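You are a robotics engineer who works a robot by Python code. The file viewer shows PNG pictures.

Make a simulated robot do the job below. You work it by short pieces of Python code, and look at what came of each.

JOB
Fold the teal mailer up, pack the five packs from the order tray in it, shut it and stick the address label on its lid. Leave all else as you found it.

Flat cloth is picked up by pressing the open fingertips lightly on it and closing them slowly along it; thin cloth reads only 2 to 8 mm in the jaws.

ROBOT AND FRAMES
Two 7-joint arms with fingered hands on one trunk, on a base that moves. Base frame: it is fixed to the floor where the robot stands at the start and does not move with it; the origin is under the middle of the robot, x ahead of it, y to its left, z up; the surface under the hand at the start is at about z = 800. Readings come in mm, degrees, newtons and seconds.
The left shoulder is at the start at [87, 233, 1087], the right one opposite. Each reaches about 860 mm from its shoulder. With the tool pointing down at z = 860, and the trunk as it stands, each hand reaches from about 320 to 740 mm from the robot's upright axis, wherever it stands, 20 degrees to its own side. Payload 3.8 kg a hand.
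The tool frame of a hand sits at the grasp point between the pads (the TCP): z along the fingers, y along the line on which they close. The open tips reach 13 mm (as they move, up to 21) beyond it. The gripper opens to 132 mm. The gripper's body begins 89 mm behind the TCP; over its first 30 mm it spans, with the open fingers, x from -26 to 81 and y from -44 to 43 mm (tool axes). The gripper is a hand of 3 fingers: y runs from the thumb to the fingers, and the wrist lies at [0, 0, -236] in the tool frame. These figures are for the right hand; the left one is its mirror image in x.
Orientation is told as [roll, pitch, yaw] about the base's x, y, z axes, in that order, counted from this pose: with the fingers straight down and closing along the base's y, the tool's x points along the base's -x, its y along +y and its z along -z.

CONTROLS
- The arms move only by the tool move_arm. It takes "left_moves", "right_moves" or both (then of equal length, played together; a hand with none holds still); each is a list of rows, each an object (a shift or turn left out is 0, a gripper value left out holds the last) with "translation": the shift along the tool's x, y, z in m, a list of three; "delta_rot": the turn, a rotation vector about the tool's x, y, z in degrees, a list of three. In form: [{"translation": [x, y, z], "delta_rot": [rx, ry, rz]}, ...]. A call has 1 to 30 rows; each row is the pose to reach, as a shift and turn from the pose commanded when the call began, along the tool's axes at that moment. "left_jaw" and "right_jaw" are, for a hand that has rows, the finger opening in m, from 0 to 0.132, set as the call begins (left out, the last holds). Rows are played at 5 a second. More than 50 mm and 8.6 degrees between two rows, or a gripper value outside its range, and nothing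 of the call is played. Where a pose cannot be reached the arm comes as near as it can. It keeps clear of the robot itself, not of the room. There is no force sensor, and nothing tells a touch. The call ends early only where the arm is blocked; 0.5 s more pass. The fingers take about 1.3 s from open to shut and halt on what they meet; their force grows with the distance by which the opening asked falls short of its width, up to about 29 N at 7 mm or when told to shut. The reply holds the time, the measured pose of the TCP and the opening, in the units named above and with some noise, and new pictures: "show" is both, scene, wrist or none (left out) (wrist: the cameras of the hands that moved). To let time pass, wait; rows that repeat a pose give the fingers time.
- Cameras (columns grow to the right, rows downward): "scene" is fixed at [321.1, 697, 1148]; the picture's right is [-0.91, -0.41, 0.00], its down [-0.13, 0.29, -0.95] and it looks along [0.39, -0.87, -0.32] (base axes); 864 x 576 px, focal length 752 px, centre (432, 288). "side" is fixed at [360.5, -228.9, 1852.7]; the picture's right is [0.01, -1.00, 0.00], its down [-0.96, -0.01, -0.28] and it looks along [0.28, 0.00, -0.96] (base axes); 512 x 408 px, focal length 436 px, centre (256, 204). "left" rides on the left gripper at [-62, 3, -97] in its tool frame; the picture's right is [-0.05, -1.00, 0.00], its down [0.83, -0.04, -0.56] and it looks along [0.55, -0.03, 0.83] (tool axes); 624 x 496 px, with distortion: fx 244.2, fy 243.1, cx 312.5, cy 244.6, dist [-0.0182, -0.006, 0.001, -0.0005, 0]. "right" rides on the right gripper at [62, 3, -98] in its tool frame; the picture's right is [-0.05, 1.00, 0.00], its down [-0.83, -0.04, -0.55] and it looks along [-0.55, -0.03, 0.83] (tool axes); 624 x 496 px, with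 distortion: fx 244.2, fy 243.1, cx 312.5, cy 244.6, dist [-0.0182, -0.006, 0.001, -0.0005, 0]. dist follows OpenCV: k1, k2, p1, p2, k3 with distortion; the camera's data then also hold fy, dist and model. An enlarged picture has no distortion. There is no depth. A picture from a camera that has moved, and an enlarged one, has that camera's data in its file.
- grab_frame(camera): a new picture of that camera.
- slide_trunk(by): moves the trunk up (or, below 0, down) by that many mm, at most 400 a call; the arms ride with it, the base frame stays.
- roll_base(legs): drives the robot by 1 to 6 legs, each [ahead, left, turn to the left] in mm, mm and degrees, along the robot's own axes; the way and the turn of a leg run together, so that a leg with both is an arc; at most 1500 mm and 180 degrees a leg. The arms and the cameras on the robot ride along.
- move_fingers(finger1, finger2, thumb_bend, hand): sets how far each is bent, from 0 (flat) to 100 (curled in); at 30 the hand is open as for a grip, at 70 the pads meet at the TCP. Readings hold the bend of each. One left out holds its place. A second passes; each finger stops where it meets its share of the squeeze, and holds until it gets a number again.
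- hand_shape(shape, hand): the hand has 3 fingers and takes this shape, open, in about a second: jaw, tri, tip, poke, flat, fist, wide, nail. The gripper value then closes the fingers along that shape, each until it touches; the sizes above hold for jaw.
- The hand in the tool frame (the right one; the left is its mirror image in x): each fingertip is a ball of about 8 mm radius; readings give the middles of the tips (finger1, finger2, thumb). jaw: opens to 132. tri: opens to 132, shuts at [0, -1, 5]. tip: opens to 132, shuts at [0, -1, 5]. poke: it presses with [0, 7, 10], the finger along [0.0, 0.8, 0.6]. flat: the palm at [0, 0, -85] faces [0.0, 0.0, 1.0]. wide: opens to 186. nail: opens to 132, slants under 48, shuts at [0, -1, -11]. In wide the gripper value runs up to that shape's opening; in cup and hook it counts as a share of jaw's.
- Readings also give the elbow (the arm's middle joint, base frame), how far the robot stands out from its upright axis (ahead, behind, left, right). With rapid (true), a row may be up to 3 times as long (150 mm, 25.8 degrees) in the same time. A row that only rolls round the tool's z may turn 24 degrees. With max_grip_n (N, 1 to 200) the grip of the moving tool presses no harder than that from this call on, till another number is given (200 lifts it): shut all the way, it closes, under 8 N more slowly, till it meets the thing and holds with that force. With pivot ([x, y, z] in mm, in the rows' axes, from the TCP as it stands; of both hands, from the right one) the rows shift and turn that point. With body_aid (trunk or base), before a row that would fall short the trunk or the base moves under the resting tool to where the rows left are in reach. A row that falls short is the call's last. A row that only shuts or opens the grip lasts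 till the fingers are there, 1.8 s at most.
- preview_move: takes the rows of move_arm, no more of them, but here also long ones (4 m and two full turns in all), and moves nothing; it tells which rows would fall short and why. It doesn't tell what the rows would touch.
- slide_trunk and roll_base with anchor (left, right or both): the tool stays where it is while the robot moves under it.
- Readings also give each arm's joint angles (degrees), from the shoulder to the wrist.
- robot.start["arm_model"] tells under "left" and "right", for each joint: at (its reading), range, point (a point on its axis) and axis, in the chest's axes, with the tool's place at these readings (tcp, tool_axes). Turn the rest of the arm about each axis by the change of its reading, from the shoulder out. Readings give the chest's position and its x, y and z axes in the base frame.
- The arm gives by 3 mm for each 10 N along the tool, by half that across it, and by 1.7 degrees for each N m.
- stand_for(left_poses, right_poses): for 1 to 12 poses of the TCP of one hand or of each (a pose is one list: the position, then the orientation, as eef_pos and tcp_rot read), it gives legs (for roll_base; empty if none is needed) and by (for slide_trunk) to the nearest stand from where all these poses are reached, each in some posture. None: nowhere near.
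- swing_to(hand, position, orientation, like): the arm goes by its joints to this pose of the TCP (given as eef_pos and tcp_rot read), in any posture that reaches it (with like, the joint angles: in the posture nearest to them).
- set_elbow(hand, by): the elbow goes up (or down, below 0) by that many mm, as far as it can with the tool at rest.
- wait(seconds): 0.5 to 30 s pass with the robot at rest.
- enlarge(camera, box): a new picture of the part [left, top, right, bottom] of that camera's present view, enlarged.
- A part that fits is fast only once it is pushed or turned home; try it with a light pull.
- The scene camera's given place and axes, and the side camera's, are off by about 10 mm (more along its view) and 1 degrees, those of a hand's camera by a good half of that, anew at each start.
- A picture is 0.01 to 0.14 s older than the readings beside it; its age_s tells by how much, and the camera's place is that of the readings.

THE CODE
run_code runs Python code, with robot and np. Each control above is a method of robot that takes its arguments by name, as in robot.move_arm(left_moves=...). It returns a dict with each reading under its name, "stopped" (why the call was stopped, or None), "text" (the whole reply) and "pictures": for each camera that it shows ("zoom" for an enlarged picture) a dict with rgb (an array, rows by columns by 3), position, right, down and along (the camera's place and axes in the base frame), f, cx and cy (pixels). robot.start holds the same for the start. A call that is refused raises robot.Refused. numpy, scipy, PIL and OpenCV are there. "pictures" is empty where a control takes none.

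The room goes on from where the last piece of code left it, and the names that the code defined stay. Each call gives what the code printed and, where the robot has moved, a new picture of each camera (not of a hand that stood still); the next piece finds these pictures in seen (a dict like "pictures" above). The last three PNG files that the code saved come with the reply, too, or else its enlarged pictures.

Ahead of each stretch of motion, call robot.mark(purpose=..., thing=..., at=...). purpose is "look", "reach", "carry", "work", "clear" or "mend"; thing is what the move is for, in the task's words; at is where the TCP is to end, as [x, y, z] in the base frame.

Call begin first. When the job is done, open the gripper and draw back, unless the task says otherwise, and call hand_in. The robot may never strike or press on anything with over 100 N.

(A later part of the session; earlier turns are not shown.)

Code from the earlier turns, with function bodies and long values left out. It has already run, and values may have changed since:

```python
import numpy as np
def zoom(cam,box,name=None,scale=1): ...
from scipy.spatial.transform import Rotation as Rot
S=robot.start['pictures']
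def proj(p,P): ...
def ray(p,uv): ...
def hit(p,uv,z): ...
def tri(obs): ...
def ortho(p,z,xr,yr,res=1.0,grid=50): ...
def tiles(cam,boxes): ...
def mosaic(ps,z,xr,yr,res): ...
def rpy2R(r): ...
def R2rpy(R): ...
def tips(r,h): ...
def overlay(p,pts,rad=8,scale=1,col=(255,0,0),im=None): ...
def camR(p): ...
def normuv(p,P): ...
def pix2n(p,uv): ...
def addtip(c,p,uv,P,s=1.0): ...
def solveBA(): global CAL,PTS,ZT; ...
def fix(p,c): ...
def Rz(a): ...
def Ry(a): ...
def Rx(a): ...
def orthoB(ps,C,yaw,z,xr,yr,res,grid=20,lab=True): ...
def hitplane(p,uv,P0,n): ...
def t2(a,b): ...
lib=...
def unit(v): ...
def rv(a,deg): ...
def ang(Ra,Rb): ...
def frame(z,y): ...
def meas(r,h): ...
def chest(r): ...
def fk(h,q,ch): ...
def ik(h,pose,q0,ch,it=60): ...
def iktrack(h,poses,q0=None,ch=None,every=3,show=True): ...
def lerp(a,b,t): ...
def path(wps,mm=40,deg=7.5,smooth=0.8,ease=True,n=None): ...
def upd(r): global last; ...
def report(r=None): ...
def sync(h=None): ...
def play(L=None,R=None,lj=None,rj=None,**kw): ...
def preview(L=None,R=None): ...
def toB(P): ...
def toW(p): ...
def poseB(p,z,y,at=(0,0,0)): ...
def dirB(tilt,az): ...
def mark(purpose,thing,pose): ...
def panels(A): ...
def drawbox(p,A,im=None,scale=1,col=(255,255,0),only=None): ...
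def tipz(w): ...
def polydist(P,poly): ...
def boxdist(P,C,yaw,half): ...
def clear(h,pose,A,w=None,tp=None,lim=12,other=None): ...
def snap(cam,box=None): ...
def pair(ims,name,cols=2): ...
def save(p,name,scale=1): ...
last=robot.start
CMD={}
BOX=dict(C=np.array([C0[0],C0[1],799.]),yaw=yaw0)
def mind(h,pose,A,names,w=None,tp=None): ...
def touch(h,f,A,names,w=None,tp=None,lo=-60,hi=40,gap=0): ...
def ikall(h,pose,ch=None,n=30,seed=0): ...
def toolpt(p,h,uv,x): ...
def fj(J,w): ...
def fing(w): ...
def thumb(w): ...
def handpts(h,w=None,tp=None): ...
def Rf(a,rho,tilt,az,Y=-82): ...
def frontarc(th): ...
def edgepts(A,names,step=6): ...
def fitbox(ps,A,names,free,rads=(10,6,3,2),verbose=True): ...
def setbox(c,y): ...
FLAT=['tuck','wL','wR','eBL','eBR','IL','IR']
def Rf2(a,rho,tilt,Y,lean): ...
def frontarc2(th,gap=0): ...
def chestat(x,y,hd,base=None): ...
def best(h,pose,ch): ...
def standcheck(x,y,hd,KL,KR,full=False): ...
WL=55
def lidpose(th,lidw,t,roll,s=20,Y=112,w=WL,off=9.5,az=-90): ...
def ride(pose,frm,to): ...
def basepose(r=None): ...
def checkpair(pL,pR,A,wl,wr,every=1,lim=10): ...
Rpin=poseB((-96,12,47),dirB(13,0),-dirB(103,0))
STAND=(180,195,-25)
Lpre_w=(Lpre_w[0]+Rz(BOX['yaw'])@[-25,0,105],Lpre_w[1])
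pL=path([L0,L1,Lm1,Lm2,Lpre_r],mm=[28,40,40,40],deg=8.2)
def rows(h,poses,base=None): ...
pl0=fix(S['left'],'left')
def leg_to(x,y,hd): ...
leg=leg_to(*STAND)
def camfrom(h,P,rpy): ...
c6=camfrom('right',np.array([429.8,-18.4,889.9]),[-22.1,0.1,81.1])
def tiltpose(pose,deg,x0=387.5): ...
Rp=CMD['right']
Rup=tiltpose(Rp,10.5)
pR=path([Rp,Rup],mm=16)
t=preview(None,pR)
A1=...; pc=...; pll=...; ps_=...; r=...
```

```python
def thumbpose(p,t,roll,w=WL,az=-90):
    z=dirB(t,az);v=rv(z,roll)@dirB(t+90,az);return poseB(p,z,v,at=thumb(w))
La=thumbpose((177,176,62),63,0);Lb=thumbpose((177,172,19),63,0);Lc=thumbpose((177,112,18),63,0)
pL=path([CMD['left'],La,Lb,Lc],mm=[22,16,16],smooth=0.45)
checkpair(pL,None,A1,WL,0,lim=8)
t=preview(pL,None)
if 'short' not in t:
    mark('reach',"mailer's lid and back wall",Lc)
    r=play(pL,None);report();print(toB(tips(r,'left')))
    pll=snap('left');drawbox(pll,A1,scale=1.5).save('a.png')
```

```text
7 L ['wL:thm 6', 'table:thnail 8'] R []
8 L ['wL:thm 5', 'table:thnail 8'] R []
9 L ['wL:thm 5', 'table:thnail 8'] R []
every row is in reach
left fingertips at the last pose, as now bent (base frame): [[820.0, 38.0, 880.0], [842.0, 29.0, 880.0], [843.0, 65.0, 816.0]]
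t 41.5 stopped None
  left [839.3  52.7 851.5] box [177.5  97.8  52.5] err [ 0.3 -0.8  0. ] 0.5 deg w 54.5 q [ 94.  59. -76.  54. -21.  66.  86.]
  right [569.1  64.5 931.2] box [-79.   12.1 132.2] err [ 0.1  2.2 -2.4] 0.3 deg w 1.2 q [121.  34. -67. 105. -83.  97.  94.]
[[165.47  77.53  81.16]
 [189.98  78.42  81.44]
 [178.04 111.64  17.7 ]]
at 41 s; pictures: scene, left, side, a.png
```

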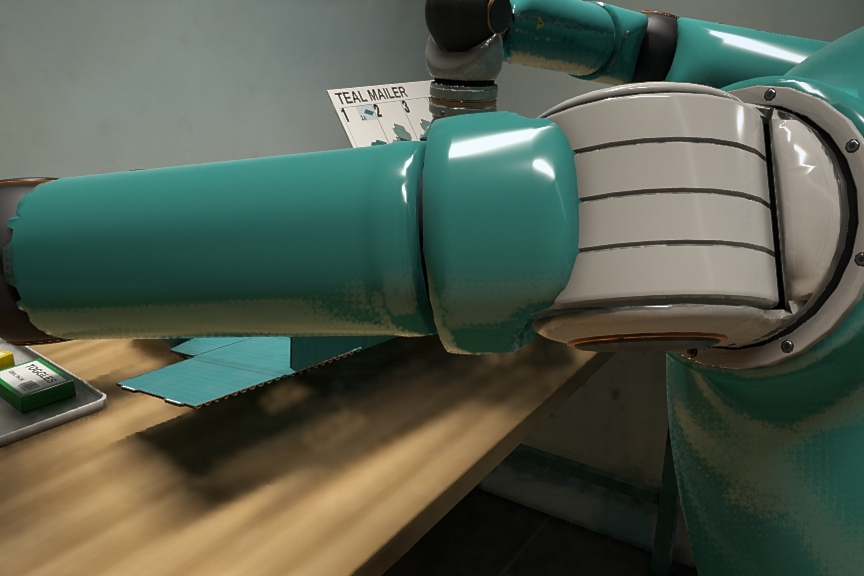

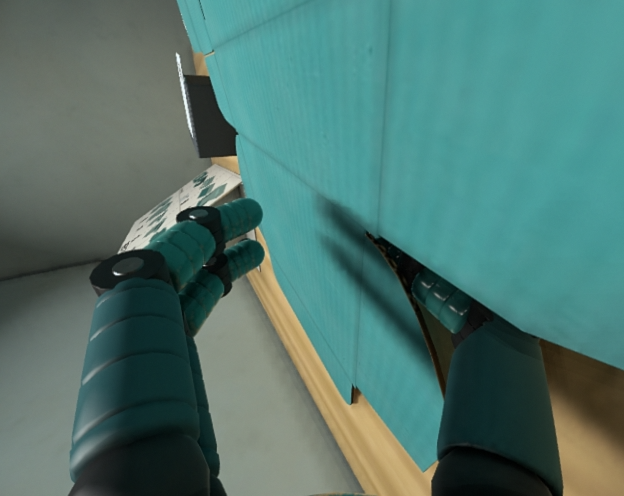

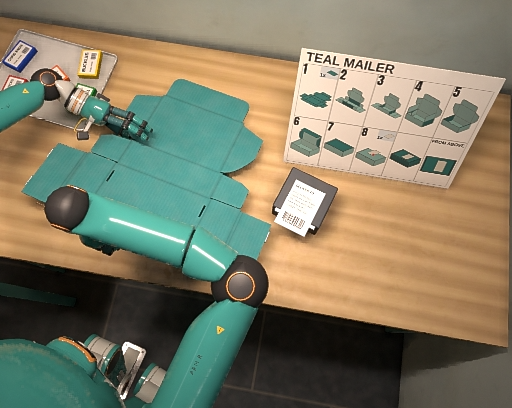

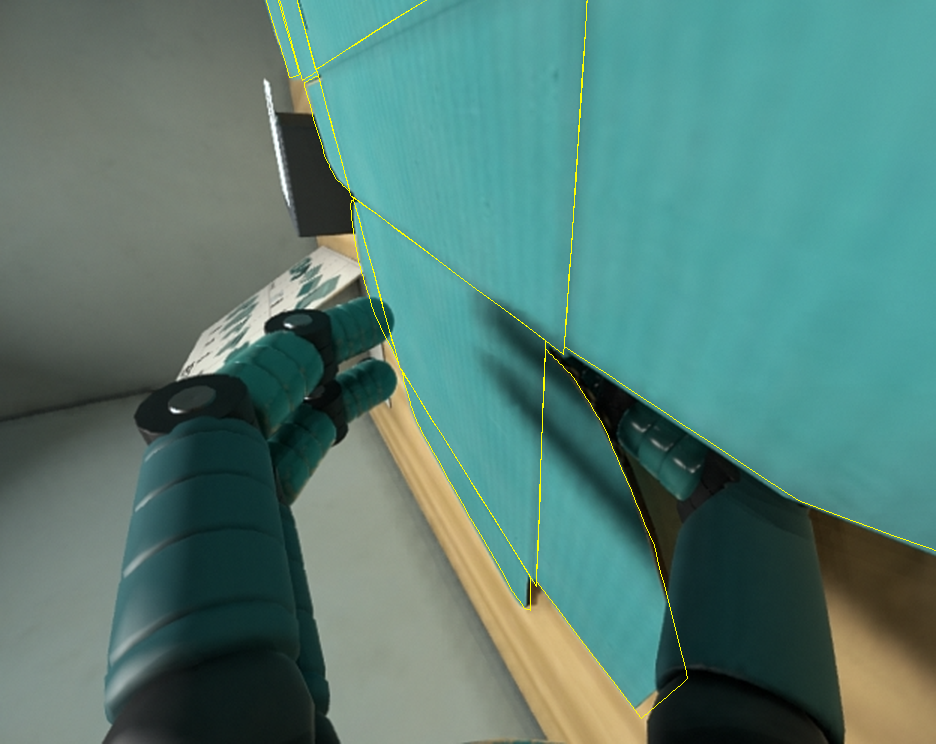

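```python
def holdpose(h,X,Y,azy,tilt,w=98,zb=7.0):
    """open hand pressing the base; azy: azimuth thumb->fingers; tilt about that line (+: tool points to azy-90)"""
    z=dirB(tilt,azy-90);y=np.array([np.cos(np.radians(azy)),np.sin(np.radians(azy)),0.018])
    return poseB((X,Y,zb+12*np.sin(np.radians(abs(tilt)))*0.5),z,y,at=(0,0,5))
Rhold=holdpose('right',-25,8,122,6)
print(toB(Rhold[0]+Rhold[1]@fing(98)),toB(Rhold[0]+Rhold[1]@thumb(98)))
Rdown=(Rp[0]+[0,0,1],Rp[1])
pR1=path([CMD['right'],Rdown],mm=18)
Ld=thumbpose((177,112,20),68,5)
pL1=path([CMD['left'],Ld],n=len(pR1))
Ra=(Rdown[0]+Rz(BOX['yaw'])@[-8,0,48],Rdown[1]);Rb=(Rhold[0]+[0,0,80],lerp(Rdown,Rhold,0.55)[1]);Rc=(Rhold[0]+[0,0,22],Rhold[1])
pR2=path([Rdown,Ra,Rb,Rc,Rhold],mm=[22,30,25,6],smooth=0.6)
checkpair(None,pR2,dict(F=73,tilt=5.5,tiltx=-82),WL,98,lim=6)
t=preview(pL1,pR1+pR2)
if 'short' not in t:
    mark('carry',"mailer (set its front down)",Rdown)
    r=play(pL1,pR1);report()
    mark('reach',"mailer's base (to hold it)",Rhold)
    r=play(None,[Rdown]*2+pR2,rj=98);report();print(toB(tips(r,'right')))
    pll=snap('left');pc=snap('scene',[110,250,640,530]);ps_=snap('side',[30,70,290,300]);prr=snap('right')
    a,c,y=fitbox([ps_,pc,prr],dict(F=73),['IL','IR','F','eFL'],['x','y','yaw'],rads=(8,5,3,2));setbox(c,y)
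    A,c,y=fitbox([ps_,pll,prr],dict(F=73,B=17),['tuck','wL','wR','eBL','eBR'],['B','lid'],rads=(10,5,3))
    drawbox(ps_,A,scale=2).save('a.png');pair([drawbox(pll,A),drawbox(prr,A)],'b.png')
```

```text
[-55.31  56.86   6.84] [  6.08 -42.15   8.61]
4 L [] R ['F:f2tip -1']
5 L [] R ['F:f1nail 1']
11 L [] R ['base:thtip 4']
12 L [] R ['base:thtip -2', 'table:f1nail 5']
13 L [] R ['base:thtip -8', 'table:f1nail -1']
14 L [] R ['base:thtip -8', 'table:f1nail -4']
every row is in reach
left fingertips at the last pose, as now bent (base frame): [[816.0, 46.0, 883.0], [838.0, 37.0, 885.0], [843.0, 65.0, 818.0]]
right fingertips at the last pose, as now bent (base frame): [[605.0, 46.0, 805.0], [629.0, 49.0, 807.0], [620.0, 33.0, 807.0]]
t 43.0 stopped None
  left [836.9  57.  854.4] box [173.8 101.   55.4] err [-0.3 -0.6  0. ] 0.2 deg w 54.5 q [ 91.  59. -72.  54. -18.  67.  78.]
  right [553.1  69.7 845.8] box [-95.8  11.3  46.8] err [-0.3  1.4 -1.7] 0.2 deg w 0.8 q [ 115.   32.  -76.  118. -102.   92.  106.]
t 48.5 stopped None
  left [838.9  58.2 854.1] box [175.2 102.8  55.1] err [ 1.7  0.6 -0.3] 0.4 deg w 56.0 q [ 91.  59. -72.  53. -19.  68.  77.]
  right [616.3  44.5 822.2] box [-27.8  10.3  23.2] err [-1.2  3.3 10.6] 2.2 deg w 97.7 q [108.  34. -72. 101. -99.  86. 143.]
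[[-64.06  45.65  17.65]
 [-53.96  72.04  23.33]
 [  1.65 -32.97  16.75]]
fit [639.6  28.4 799. ] -22.15 {'F': 73.0} inl 56 of 87
fit [639.6  28.4 799. ] -22.15 {'F': 73.0, 'B': 19.5, 'lid': -6.2} inl 102 of 205
at 49 s; pictures: scene, right, left, side, a.png, b.png
```

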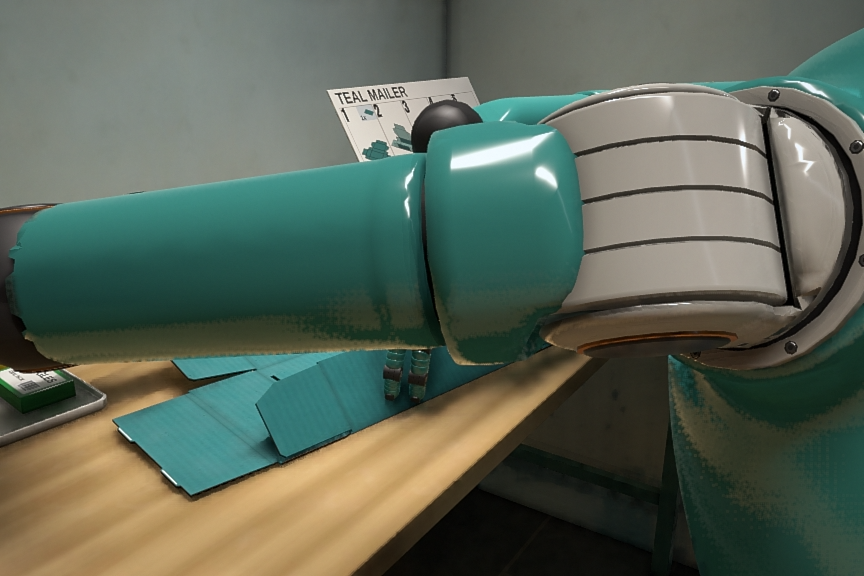

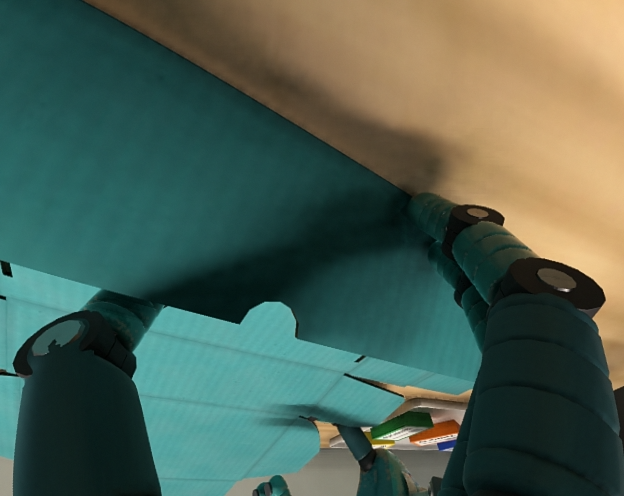

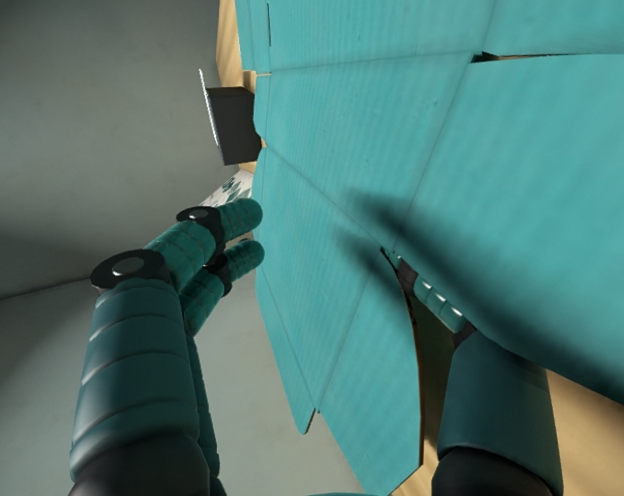

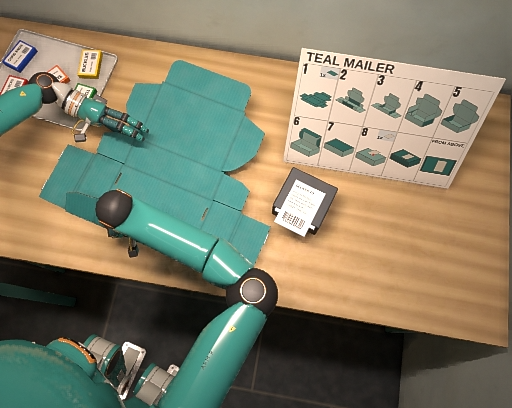

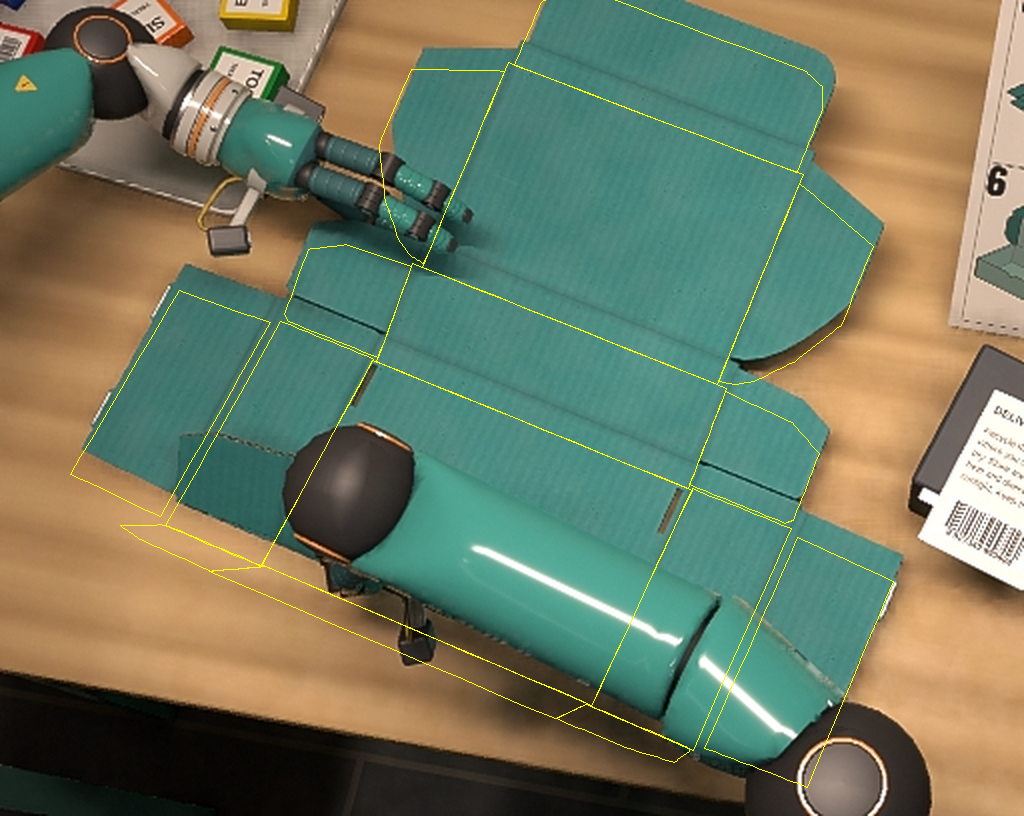

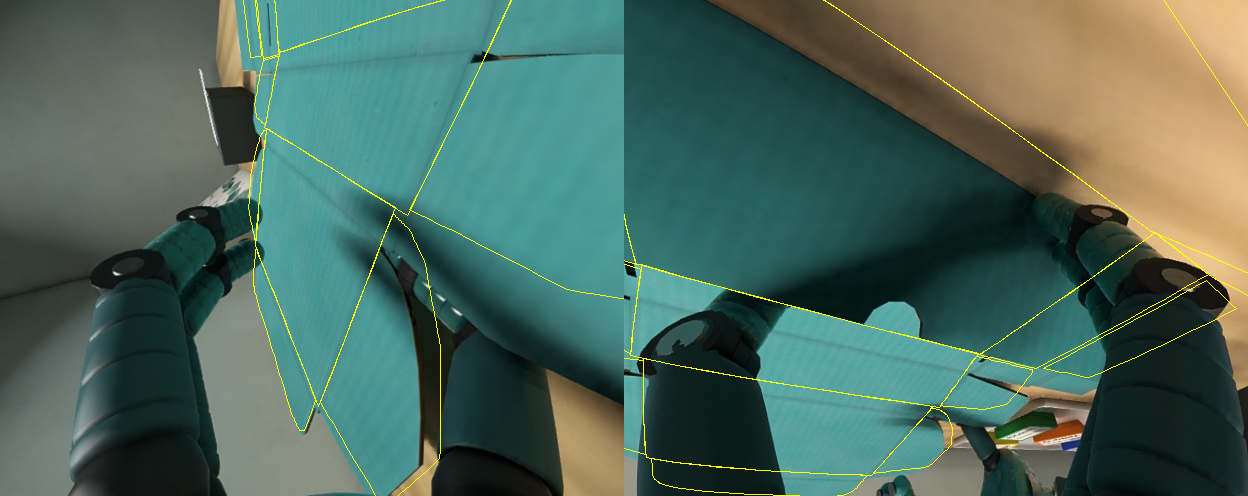

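```python
setbox([654,20,799],-22)
A0=dict(F=135,B=15,lid=0,tilt=1,tiltx=-82)
a,c,y=fitbox([ps_,pc],A0,['IL','IR','tuck','wL','wR','eBR','eBL','eFL'],['x','y','yaw','B','tilt','F'],rads=(10,6,3));setbox(c,y)
A,c,y=fitbox([ps_,pc,pll,prr],a,['IL','IR','tuck','wL','wR','eBR','eBL','eFL','F'],['x','y','yaw','B','tilt','F','lid'],rads=(5,3,2));setbox(c,y)
drawbox(ps_,A,scale=2).save('a.png');pair([drawbox(pll,A),drawbox(prr,A)],'b.png');drawbox(pc,A).save('c.png')
print(toB(tips(last,'right')),toB(tips(last,'left')),last['right_bend'])
print(clear('right',meas(last,'right'),A,98),clear('left',meas(last,'left'),A,WL))
```

```text
fit [656.  22. 799.] -22.29 {'F': 134.1, 'B': 8.2, 'lid': 0.0, 'tilt': 4.0, 'tiltx': -82.0} inl 265 of 373
fit [655.8  21.9 799. ] -22.26 {'F': 129.8, 'B': 8.8, 'lid': -0.9, 'tilt': 4.2, 'tiltx': -82.0} inl 503 of 646
[[-82.21  40.4   17.65]
 [-72.7   67.02  23.33]
 [-14.75 -36.71  16.75]] [[140.76  85.27  84.12]
 [165.15  85.97  86.58]
 [159.12 112.72  17.69]] [45.0, 35.0, 40.0]
['base:thtip 1', 'F:f2tip -9', 'table:f1nail 9'] ['B:thd 0', 'lid:thd 1', 'eBL:thp -3', 'wL:thm -2', 'table:thnail 10']
at 49 s; pictures: a.png, b.png, c.png
```

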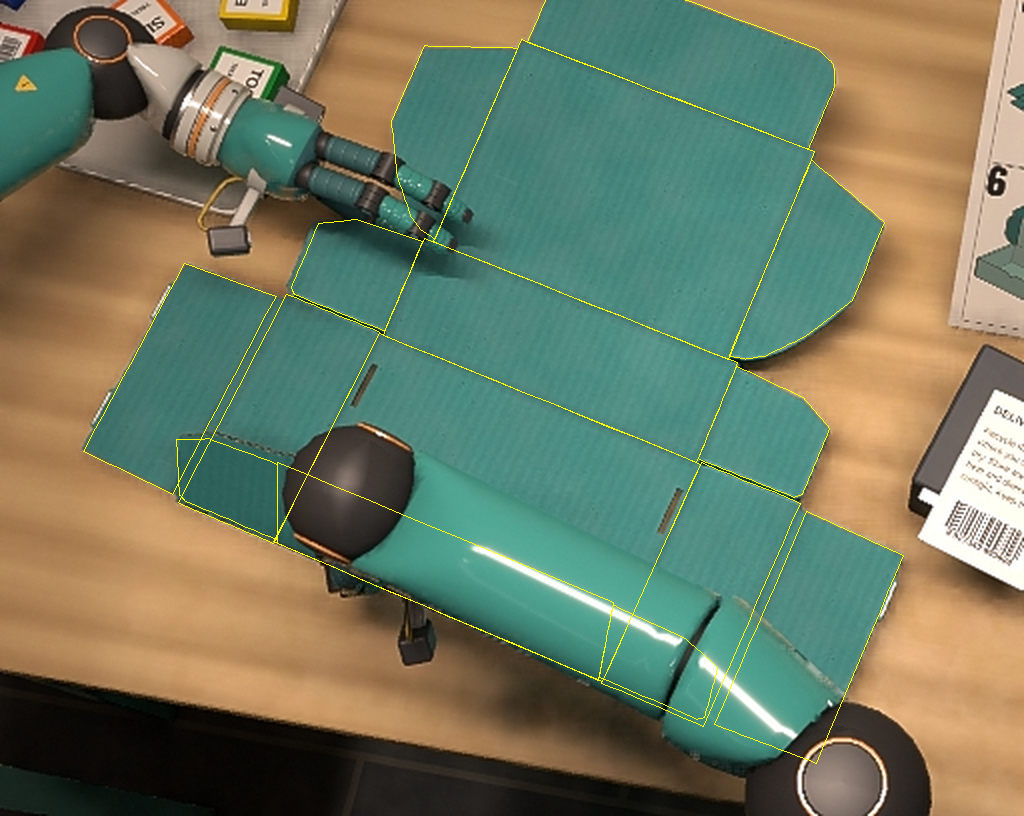

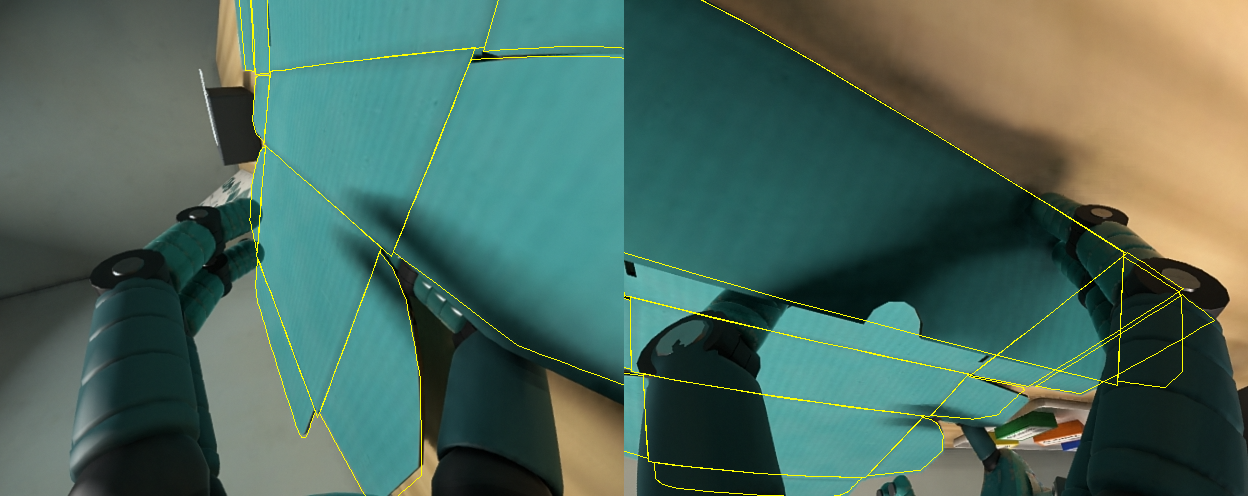

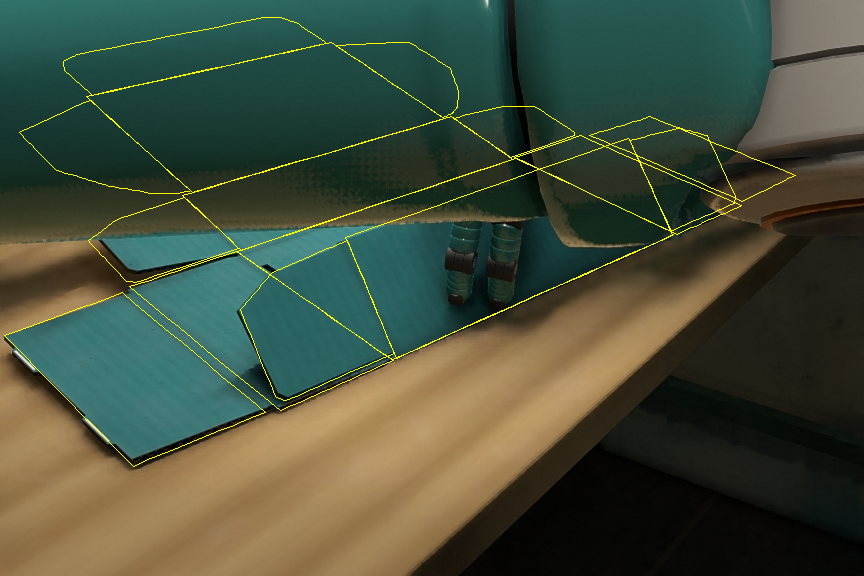

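```python
Xb=Rz(BOX['yaw'])@[1,0,0];Yb=Rz(BOX['yaw'])@[0,1,0];Zb=np.array([0,0,1.])
def sh(pose,dx=0,dy=0,dz=0): return pose[0]+Rz(BOX['yaw'])@[dx,dy,dz],pose[1]
Rc0=CMD['right']
w1=sh(Rc0,-6,0,14);w2=sh(Rc0,-26,0,20);w3=sh(Rc0,-52,0,36);w4=sh(Rc0,-56,0,100)
pR=path([Rc0,w1,w2,w3,w4],mm=[8,10,14,25],smooth=0.5)
Af=dict(F=73,tilt=6,tiltx=-82)
checkpair(None,pR[4:],Af,WL,98,lim=6)
t=preview(None,pR)
if 'short' not in t:
    mark('mend',"mailer's front wall (ease off it)",w4)
    r=play(None,pR);report();print(toB(tips(r,'right')))
    pll=snap('left');pc=snap('scene',[110,250,640,530]);ps_=snap('side',[30,70,290,300]);prr=snap('right')
    A0=dict(F=73,B=0,lid=-1,tilt=6,tiltx=-82)
    a,c,y=fitbox([ps_,pc],A0,['IL','IR','tuck','wL','wR','eBR','eBL','eFL'],['x','y','yaw','B','tilt','F'],rads=(14,8,5,3));setbox(c,y)
    A,c,y=fitbox([ps_,pc,pll,prr],a,['IL','IR','tuck','wL','wR','eBR','eBL','eFL','F'],['x','y','yaw','B','tilt','F','lid'],rads=(5,3,2));setbox(c,y)
    drawbox(ps_,A,scale=2).save('a.png');pair([drawbox(pll,A),drawbox(prr,A)],'b.png')
```

```text
0 L [] R ['F:f2tip -9']
1 L [] R ['F:f2m -9']
2 L [] R ['F:f2m -2']
3 L [] R ['F:f2tip -3']
every row is in reach
right fingertips at the last pose, as now bent (base frame): [[545.0, 108.0, 903.0], [565.0, 130.0, 909.0], [576.0, 11.0, 905.0]]
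t 51.0 stopped None
  left [836.5  56.4 854.8] box [154.2 100.3  55.8] err [-0.7 -1.2  0.4] 0.1 deg w 54.4 q [ 90.  59. -72.  53. -18.  68.  78.]
  right [565.3  62.9 910.6] box [-99.3   3.6 111.6] err [-0.4  0.5 -1. ] 0.0 deg w 97.6 q [116.  36. -66. 111. -89.  94. 154.]
[[-139.39   45.75  105.57]
 [-119.66   58.76  107.45]
 [ -66.65  -45.05  107.85]]
fit [654.5  15.4 799. ] -21.37 {'F': 87.0, 'B': -15.2, 'lid': -1.0, 'tilt': 14.5, 'tiltx': -82.0} inl 139 of 280
fit [655.2  16.  799. ] -21.39 {'F': 86.7, 'B': -16.4, 'lid': 0.2, 'tilt': 14.4, 'tiltx': -82.0} inl 361 of 531
at 51 s; pictures: scene, right, side, a.png, b.png
```

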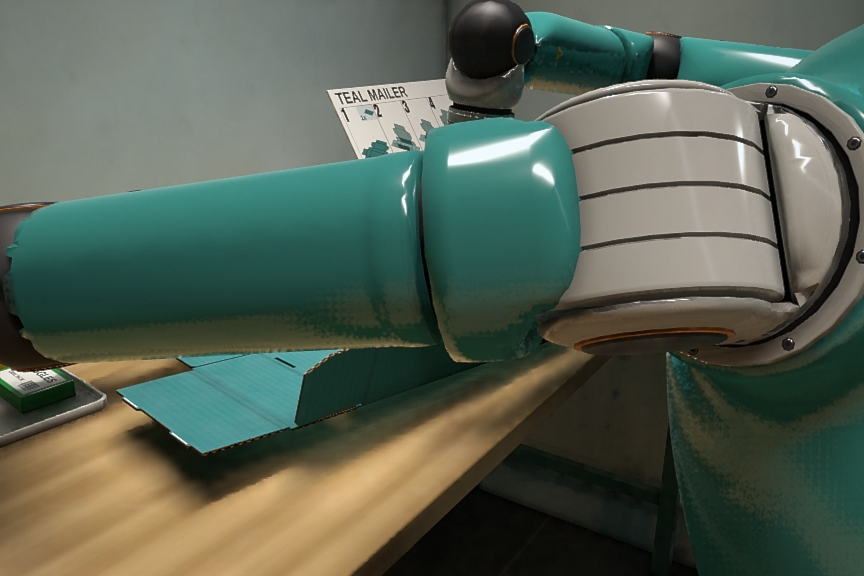

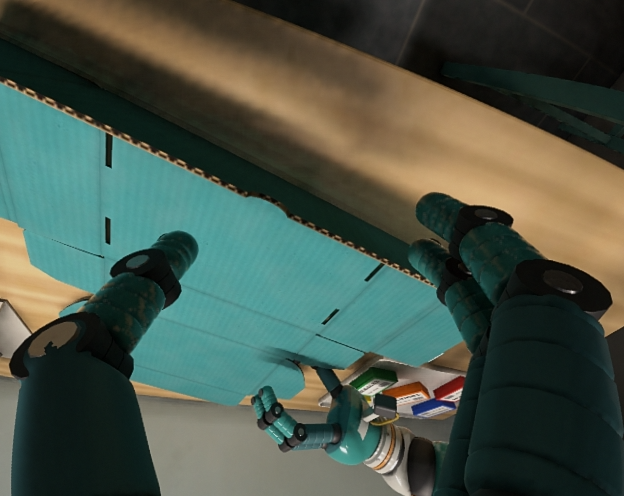

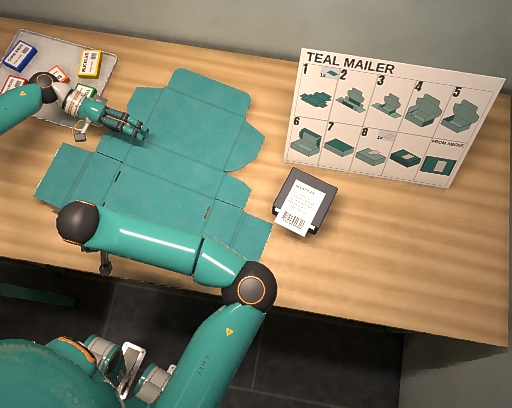

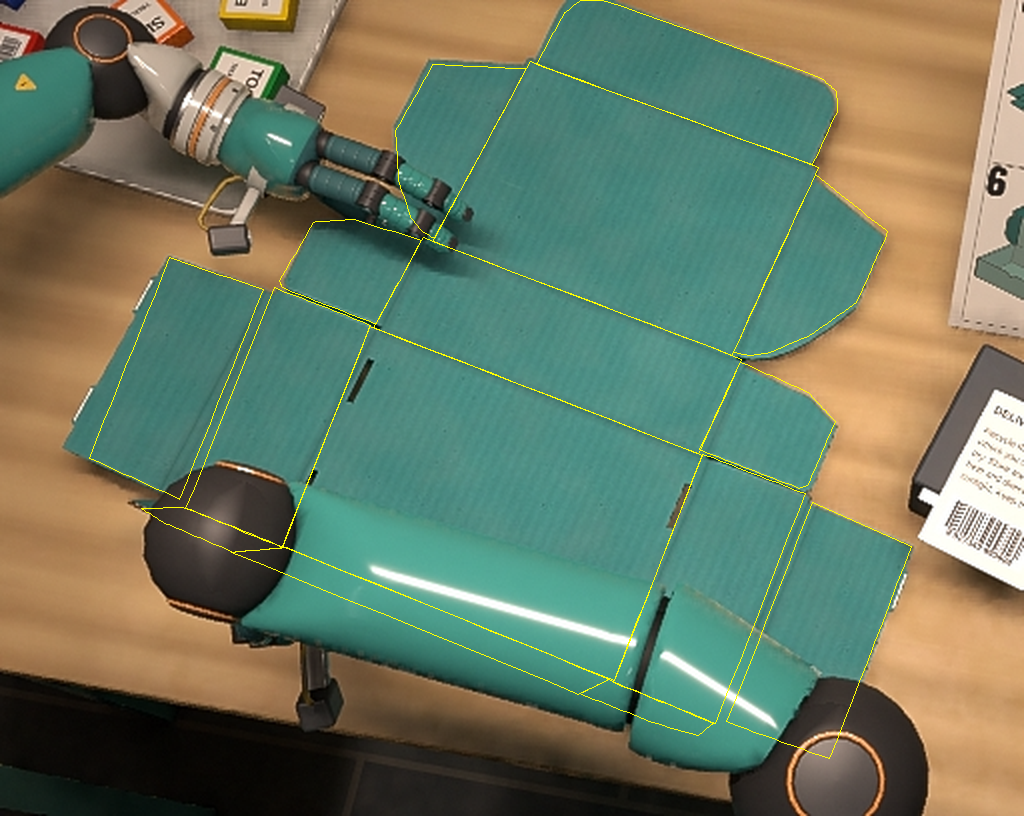

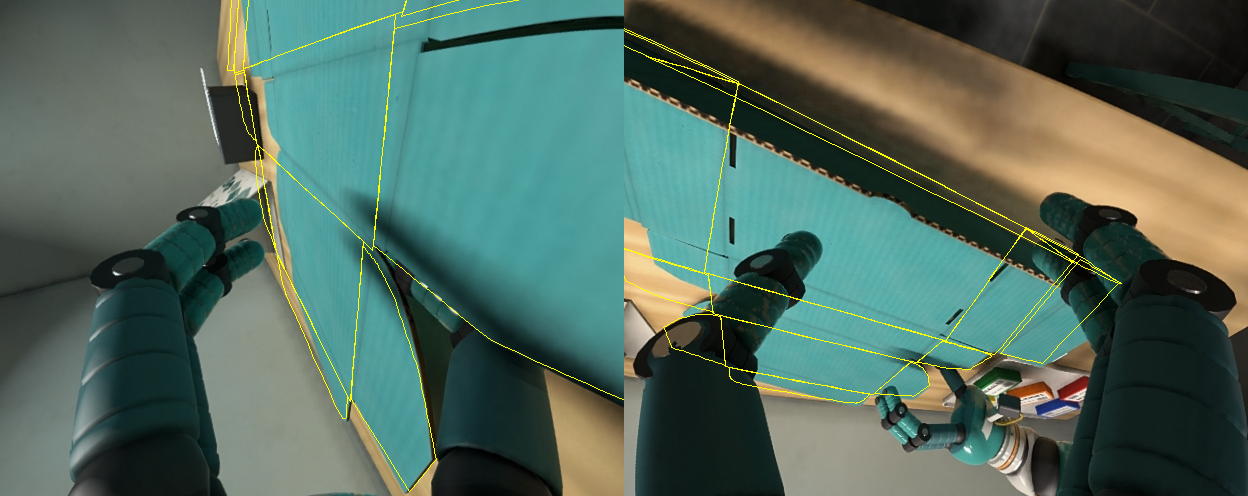

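```python
lib=lib.replace("""    def add(n,T,poly)""","""    if g('roll'): T0=hinge(T0,(0,g('rolly')),(1,0,0),g('roll'))
    T0=(T0[0],T0[1]+[0,0,g('dz')])
    def add(n,T,poly)""")
src=lib[lib.index('def panels(A):'):lib.index('def drawbox')];exec(src)
setbox([655,19,799],-21.5)
A0=dict(F=73,tilt=0.01,tiltx=0,roll=4.5,rolly=-284,dz=0,B=0,lid=0)
NM=['IL','IR','tuck','wL','wR','eBR','eBL','eFL']
a,c,y=fitbox([ps_,pc],A0,NM,['x','y','yaw','tilt','roll','dz'],rads=(8,5,3));setbox(c,y)
A,c,y=fitbox([ps_,pc,pll,prr],a,NM+['F'],['x','y','yaw','tilt','roll','dz','F','B'],rads=(6,3,2));setbox(c,y)
drawbox(pc,A).save('a.png');pair([drawbox(pll,A),drawbox(prr,A)],'b.png')
print(panels(A)['F'],toB(tips(last,'left')))
```

```text
fit [655.9  16.1 799. ] -20.45 {'F': 73.0, 'tilt': 0.5, 'tiltx': 0.0, 'roll': 4.7, 'rolly': -284.0, 'dz': -4.7, 'B': 0.0, 'lid': 0.0} inl 316 of 380
fit [655.7  15.5 799. ] -20.5 {'F': 77.6, 'tilt': 1.4, 'tiltx': 0.0, 'roll': 4.8, 'rolly': -284.0, 'dz': -4.5, 'B': -1.1, 'lid': 0.0} inl 619 of 760
[[-100.26 -129.69   80.98]
 [ -82.31 -123.56    8.42]
 [ -82.82  121.57   28.98]
 [-100.77  115.45  101.55]] [[139.72  84.35  84.9 ]
 [164.13  84.38  87.23]
 [158.34 110.57  19.68]]
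at 51 s; pictures: a.png, b.png
```

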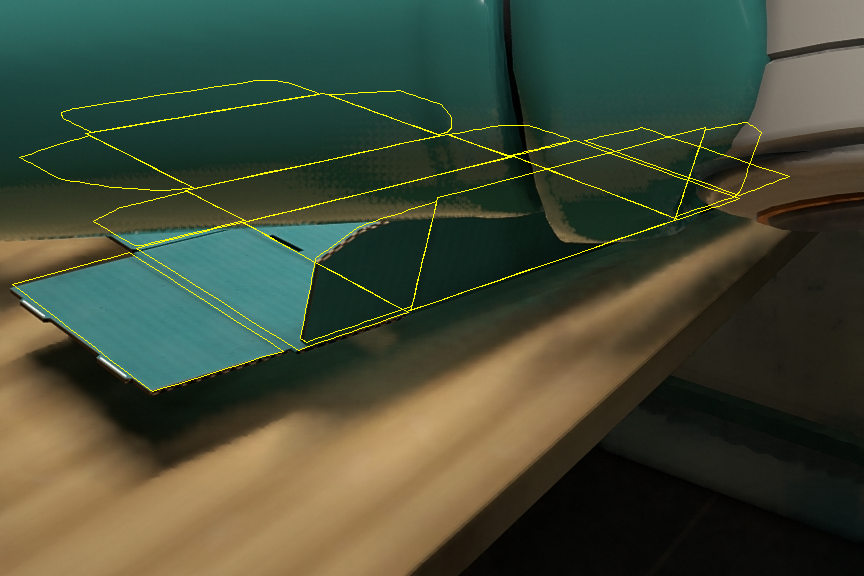

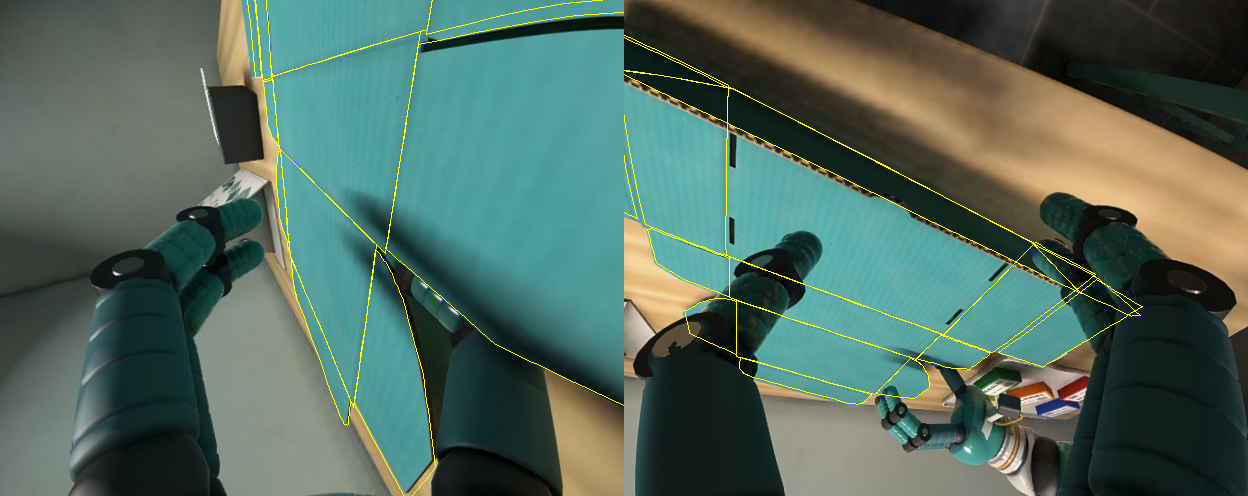

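```python
Rhold=holdpose('right',-20,10,120,6,zb=6.5)
w1=sh(CMD['right'],2,0,20);w2=(Rhold[0].copy(),Rhold[1]);w2[0][2]=w1[0][2];w3=sh(Rhold,0,0,32)
pR=path([CMD['right'],w1,w2,w3,Rhold],mm=[15,25,25,7],smooth=0.5)
checkpair(None,pR,A,WL,98,lim=10)
t=preview(None,pR)
if 'short' not in t:
    mark('mend',"mailer's base (to hold it)",Rhold)
    r=play(None,pR);report();print(toB(tips(r,'right')),r['right_bend'])
    pll=snap('left');pc=snap('scene',[110,250,640,530]);ps_=snap('side',[30,70,290,300]);prr=snap('right')
    a,c,y=fitbox([ps_,pc],dict(F=77,B=18,lid=0),NM,['x','y','yaw','B','F'],rads=(10,6,3));setbox(c,y)
    A,c,y=fitbox([ps_,pc,pll,prr],dict(a,tilt=0.01,tiltx=-82),NM+['F'],['x','y','yaw','tilt','F','B','lid'],rads=(5,3,2));setbox(c,y)
    drawbox(ps_,A,scale=2).save('a.png');pair([drawbox(pll,A),drawbox(prr,A)],'b.png');print(toB(tips(r,'left')),toB(tips(r,'right')))
```

```text
8 L [] R ['base:f1nail 3']
9 L [] R ['base:f1tip -5']
10 L [] R ['base:f2tip -9', 'F:f1m 10']
11 L [] R ['base:thtip -9', 'F:f1m 8', 'table:f1nail 6']
12 L [] R ['base:thd -9', 'F:f1m 7', 'table:f1nail -1']
13 L [] R ['base:f2d -9', 'F:f1m 6', 'table:f1nail -4']
every row is in reach
right fingertips at the last pose, as now bent (base frame): [[619.0, 87.0, 804.0], [643.0, 91.0, 806.0], [650.0, -25.0, 806.0]]
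t 54.3 stopped None
  left [836.6  56.6 852.1] box [155.  101.8  53.1] err [-0.6 -1.  -2.3] 0.2 deg w 57.1 q [ 90.  59. -72.  53. -18.  68.  77.]
  right [640.2  33.2 818. ] box [-20.8  11.1  19. ] err [0.2 1.4 6.9] 0.4 deg w 97.3 q [ 108.   32.  -72.   94. -100.   87.  140.]
[[-58.6   55.29  12.83]
 [-38.22  67.26  14.79]
 [  9.14 -39.5   15.52]] [41.0, 40.0, 40.0]
fit [658.   14.9 799. ] -20.49 {'F': 72.7, 'B': 15.1, 'lid': 0.0} inl 233 of 330
fit [656.4  15.6 799. ] -20.58 {'F': 77.3, 'B': 12.9, 'lid': -2.8, 'tilt': 2.6, 'tiltx': -82.0} inl 591 of 650
[[138.97  84.51  82.21]
 [163.38  84.58  84.58]
 [157.03 112.04  15.63]] [[-59.27  54.86  12.83]
 [-38.92  66.86  14.79]
 [  8.62 -39.82  15.52]]
at 54 s; pictures: scene, right, side, a.png, b.png
```

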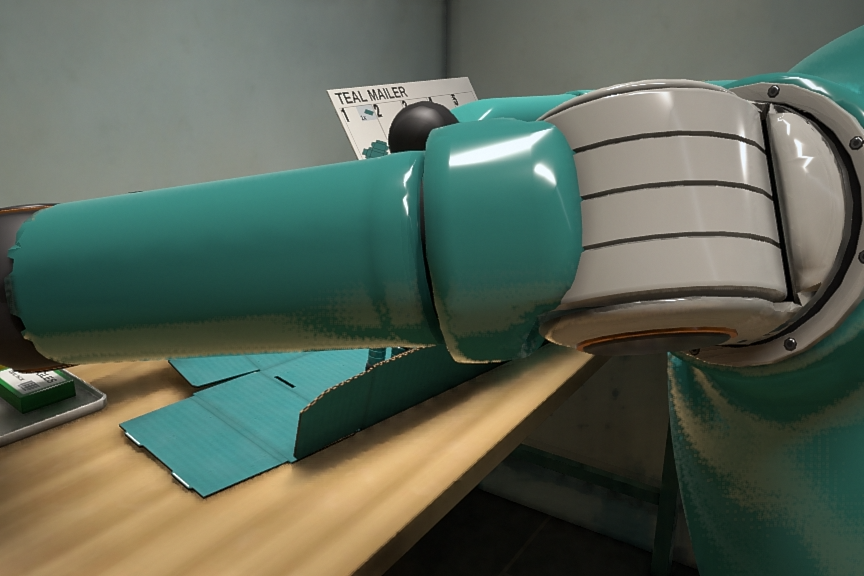

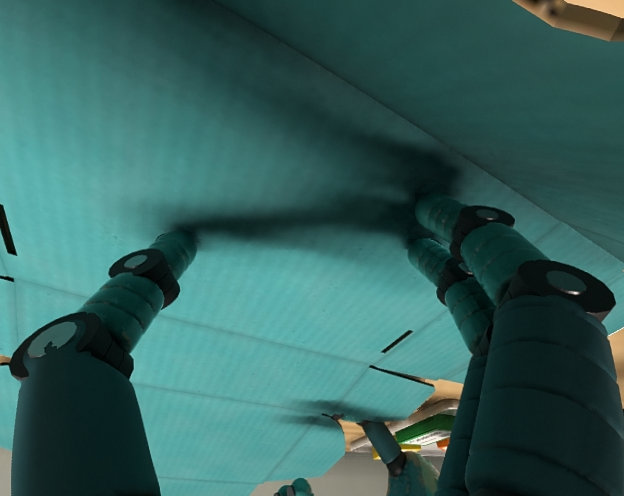

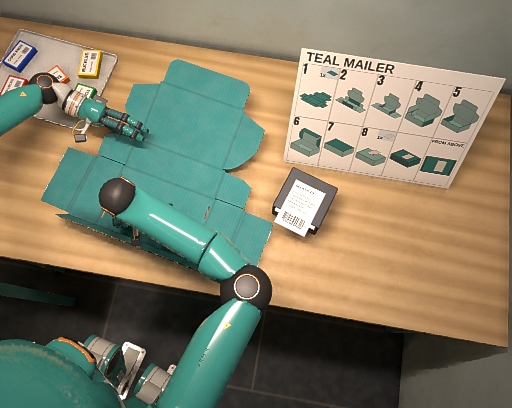

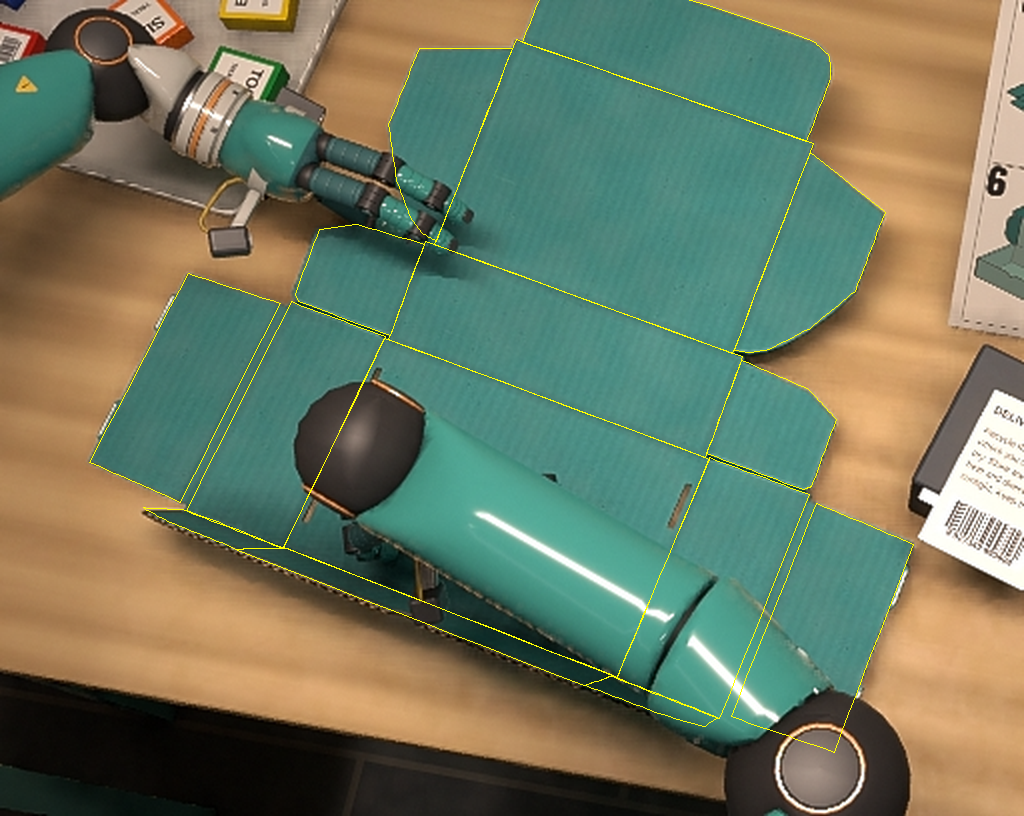

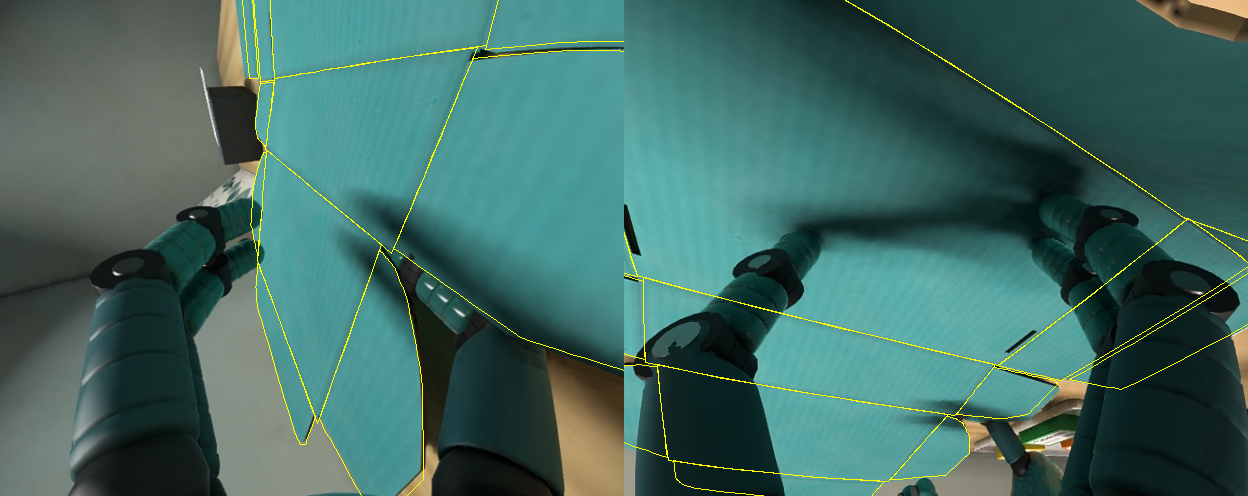

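```python
def rotabout(pose,P,axis,deg):
    R=rv(axis,deg);return R@(pose[0]-P)+P,R@pose[1]
Pf=CMD['right'][0]+CMD['right'][1]@fing(98)
Rh2=rotabout(CMD['right'],Pf,CMD['right'][1][:,0],-2.0)
print(toB(CMD['right'][0]+CMD['right'][1]@thumb(98)),toB(Rh2[0]+Rh2[1]@thumb(98)))
Rm=meas(last,'right')
def sweeppose(th,lw=None,extra=0):
    lw=th+2 if lw is None else lw
    t=np.interp(th,[22,60,135],[68,72,78]);roll=np.interp(lw,[15,104],[8,92]);s=np.interp(th,[18,45],[3,20])
    return lidpose(th,lw,t,roll,s=s,off=9.5-extra)
ths=[26,35,45,60,75,90]
sw=[sweeppose(t,extra=3) for t in ths]
for th,p in zip(ths,sw): print(th,toB(p[0]+p[1]@thumb(WL)),clear('left',sweeppose(th),dict(F=77,B=th,lid=2),WL,other=(Rm,98)))
for th,lw in[(105,104),(120,104),(135,103)]: print(th,clear('left',sweeppose(th,lw),dict(F=77,B=th,lid=lw-th),WL,other=(Rm,98)),clear('right',Rm,dict(F=77,B=th,lid=lw-th),98,lim=8))
pL=path([CMD['left']]+sw,mm=10,deg=6,smooth=0.5)
iktrack('left',pL,every=4);preview(pL+[sweeppose(105,104),sweeppose(120,104),sweeppose(135,103)],[Rh2])
```

```text
[  8.79 -41.52   8.11] [  9.15 -41.3    4.07]
26 [160.01 112.    32.63] ['B:thtip 3', 'lid:thd -0', 'eBL:thm 4', 'wL:thm -5']
35 [158.7  112.    47.86] ['B:thtip 7', 'lid:thd -0', 'eBL:thm 10', 'wL:thm -4']
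45 [153.78 112.    65.08] ['lid:thtip 0', 'wL:thm -2']
60 [134.88 112.    81.49] ['lid:thtip -0', 'wL:thm -1']
75 [112.37 112.    92.45] ['lid:thtip 0', 'wL:thtip 1']
90 [ 87.8  112.    97.21] ['lid:thtip -0', 'wL:thtip 1']
105 ['lid:thtip -0', 'wL:thtip 1'] ['base:f1nail -0', 'table:f1nail 3']
120 ['lid:thtip 0', 'wL:thtip 1', 'other:f1nail 30'] ['base:f1nail -0', 'lid:flange 4', 'tuck:wrist -11', 'table:f1nail 3']
135 ['lid:thtip 0', 'wL:thtip 1', 'IL:cam 11', 'other:f2nail 22'] ['base:f1nail -0', 'lid:cam2 -10', 'tuck:wrist -26', 'table:f1nail 3']
l 0 [ 90.  59. -71.  54. -19.  67.  75.] err 0.0 elbow [ 674.  425. 1019.] wrist [914. 263. 945.]
l 4 [ 87.  64. -65.  63. -21.  65.  56.] err 0.0 elbow [ 669.  452. 1023.] wrist [900. 272. 964.]
l 8 [ 81.  70. -58.  75. -22.  61.  38.] err 0.0 elbow [ 656.  491. 1024.] wrist [872. 291. 976.]
l 12 [ 73.  74. -51.  86. -22.  57.  18.] err 0.0 elbow [ 638.  527. 1018.] wrist [838. 310. 971.]
l 14 [ 69.  76. -48.  89. -22.  55.  10.] err 0.0 elbow [ 630.  539. 1015.] wrist [825. 317. 967.]
every row is in reach
left fingertips at the last pose, as now bent (base frame): [[660.0, 135.0, 862.0], [658.0, 130.0, 885.0], [728.0, 107.0, 875.0]]
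right fingertips at the last pose, as now bent (base frame): [[619.0, 87.0, 804.0], [643.0, 91.0, 806.0], [650.0, -25.0, 802.0]]
at 54 s; pictures: scene, side
```

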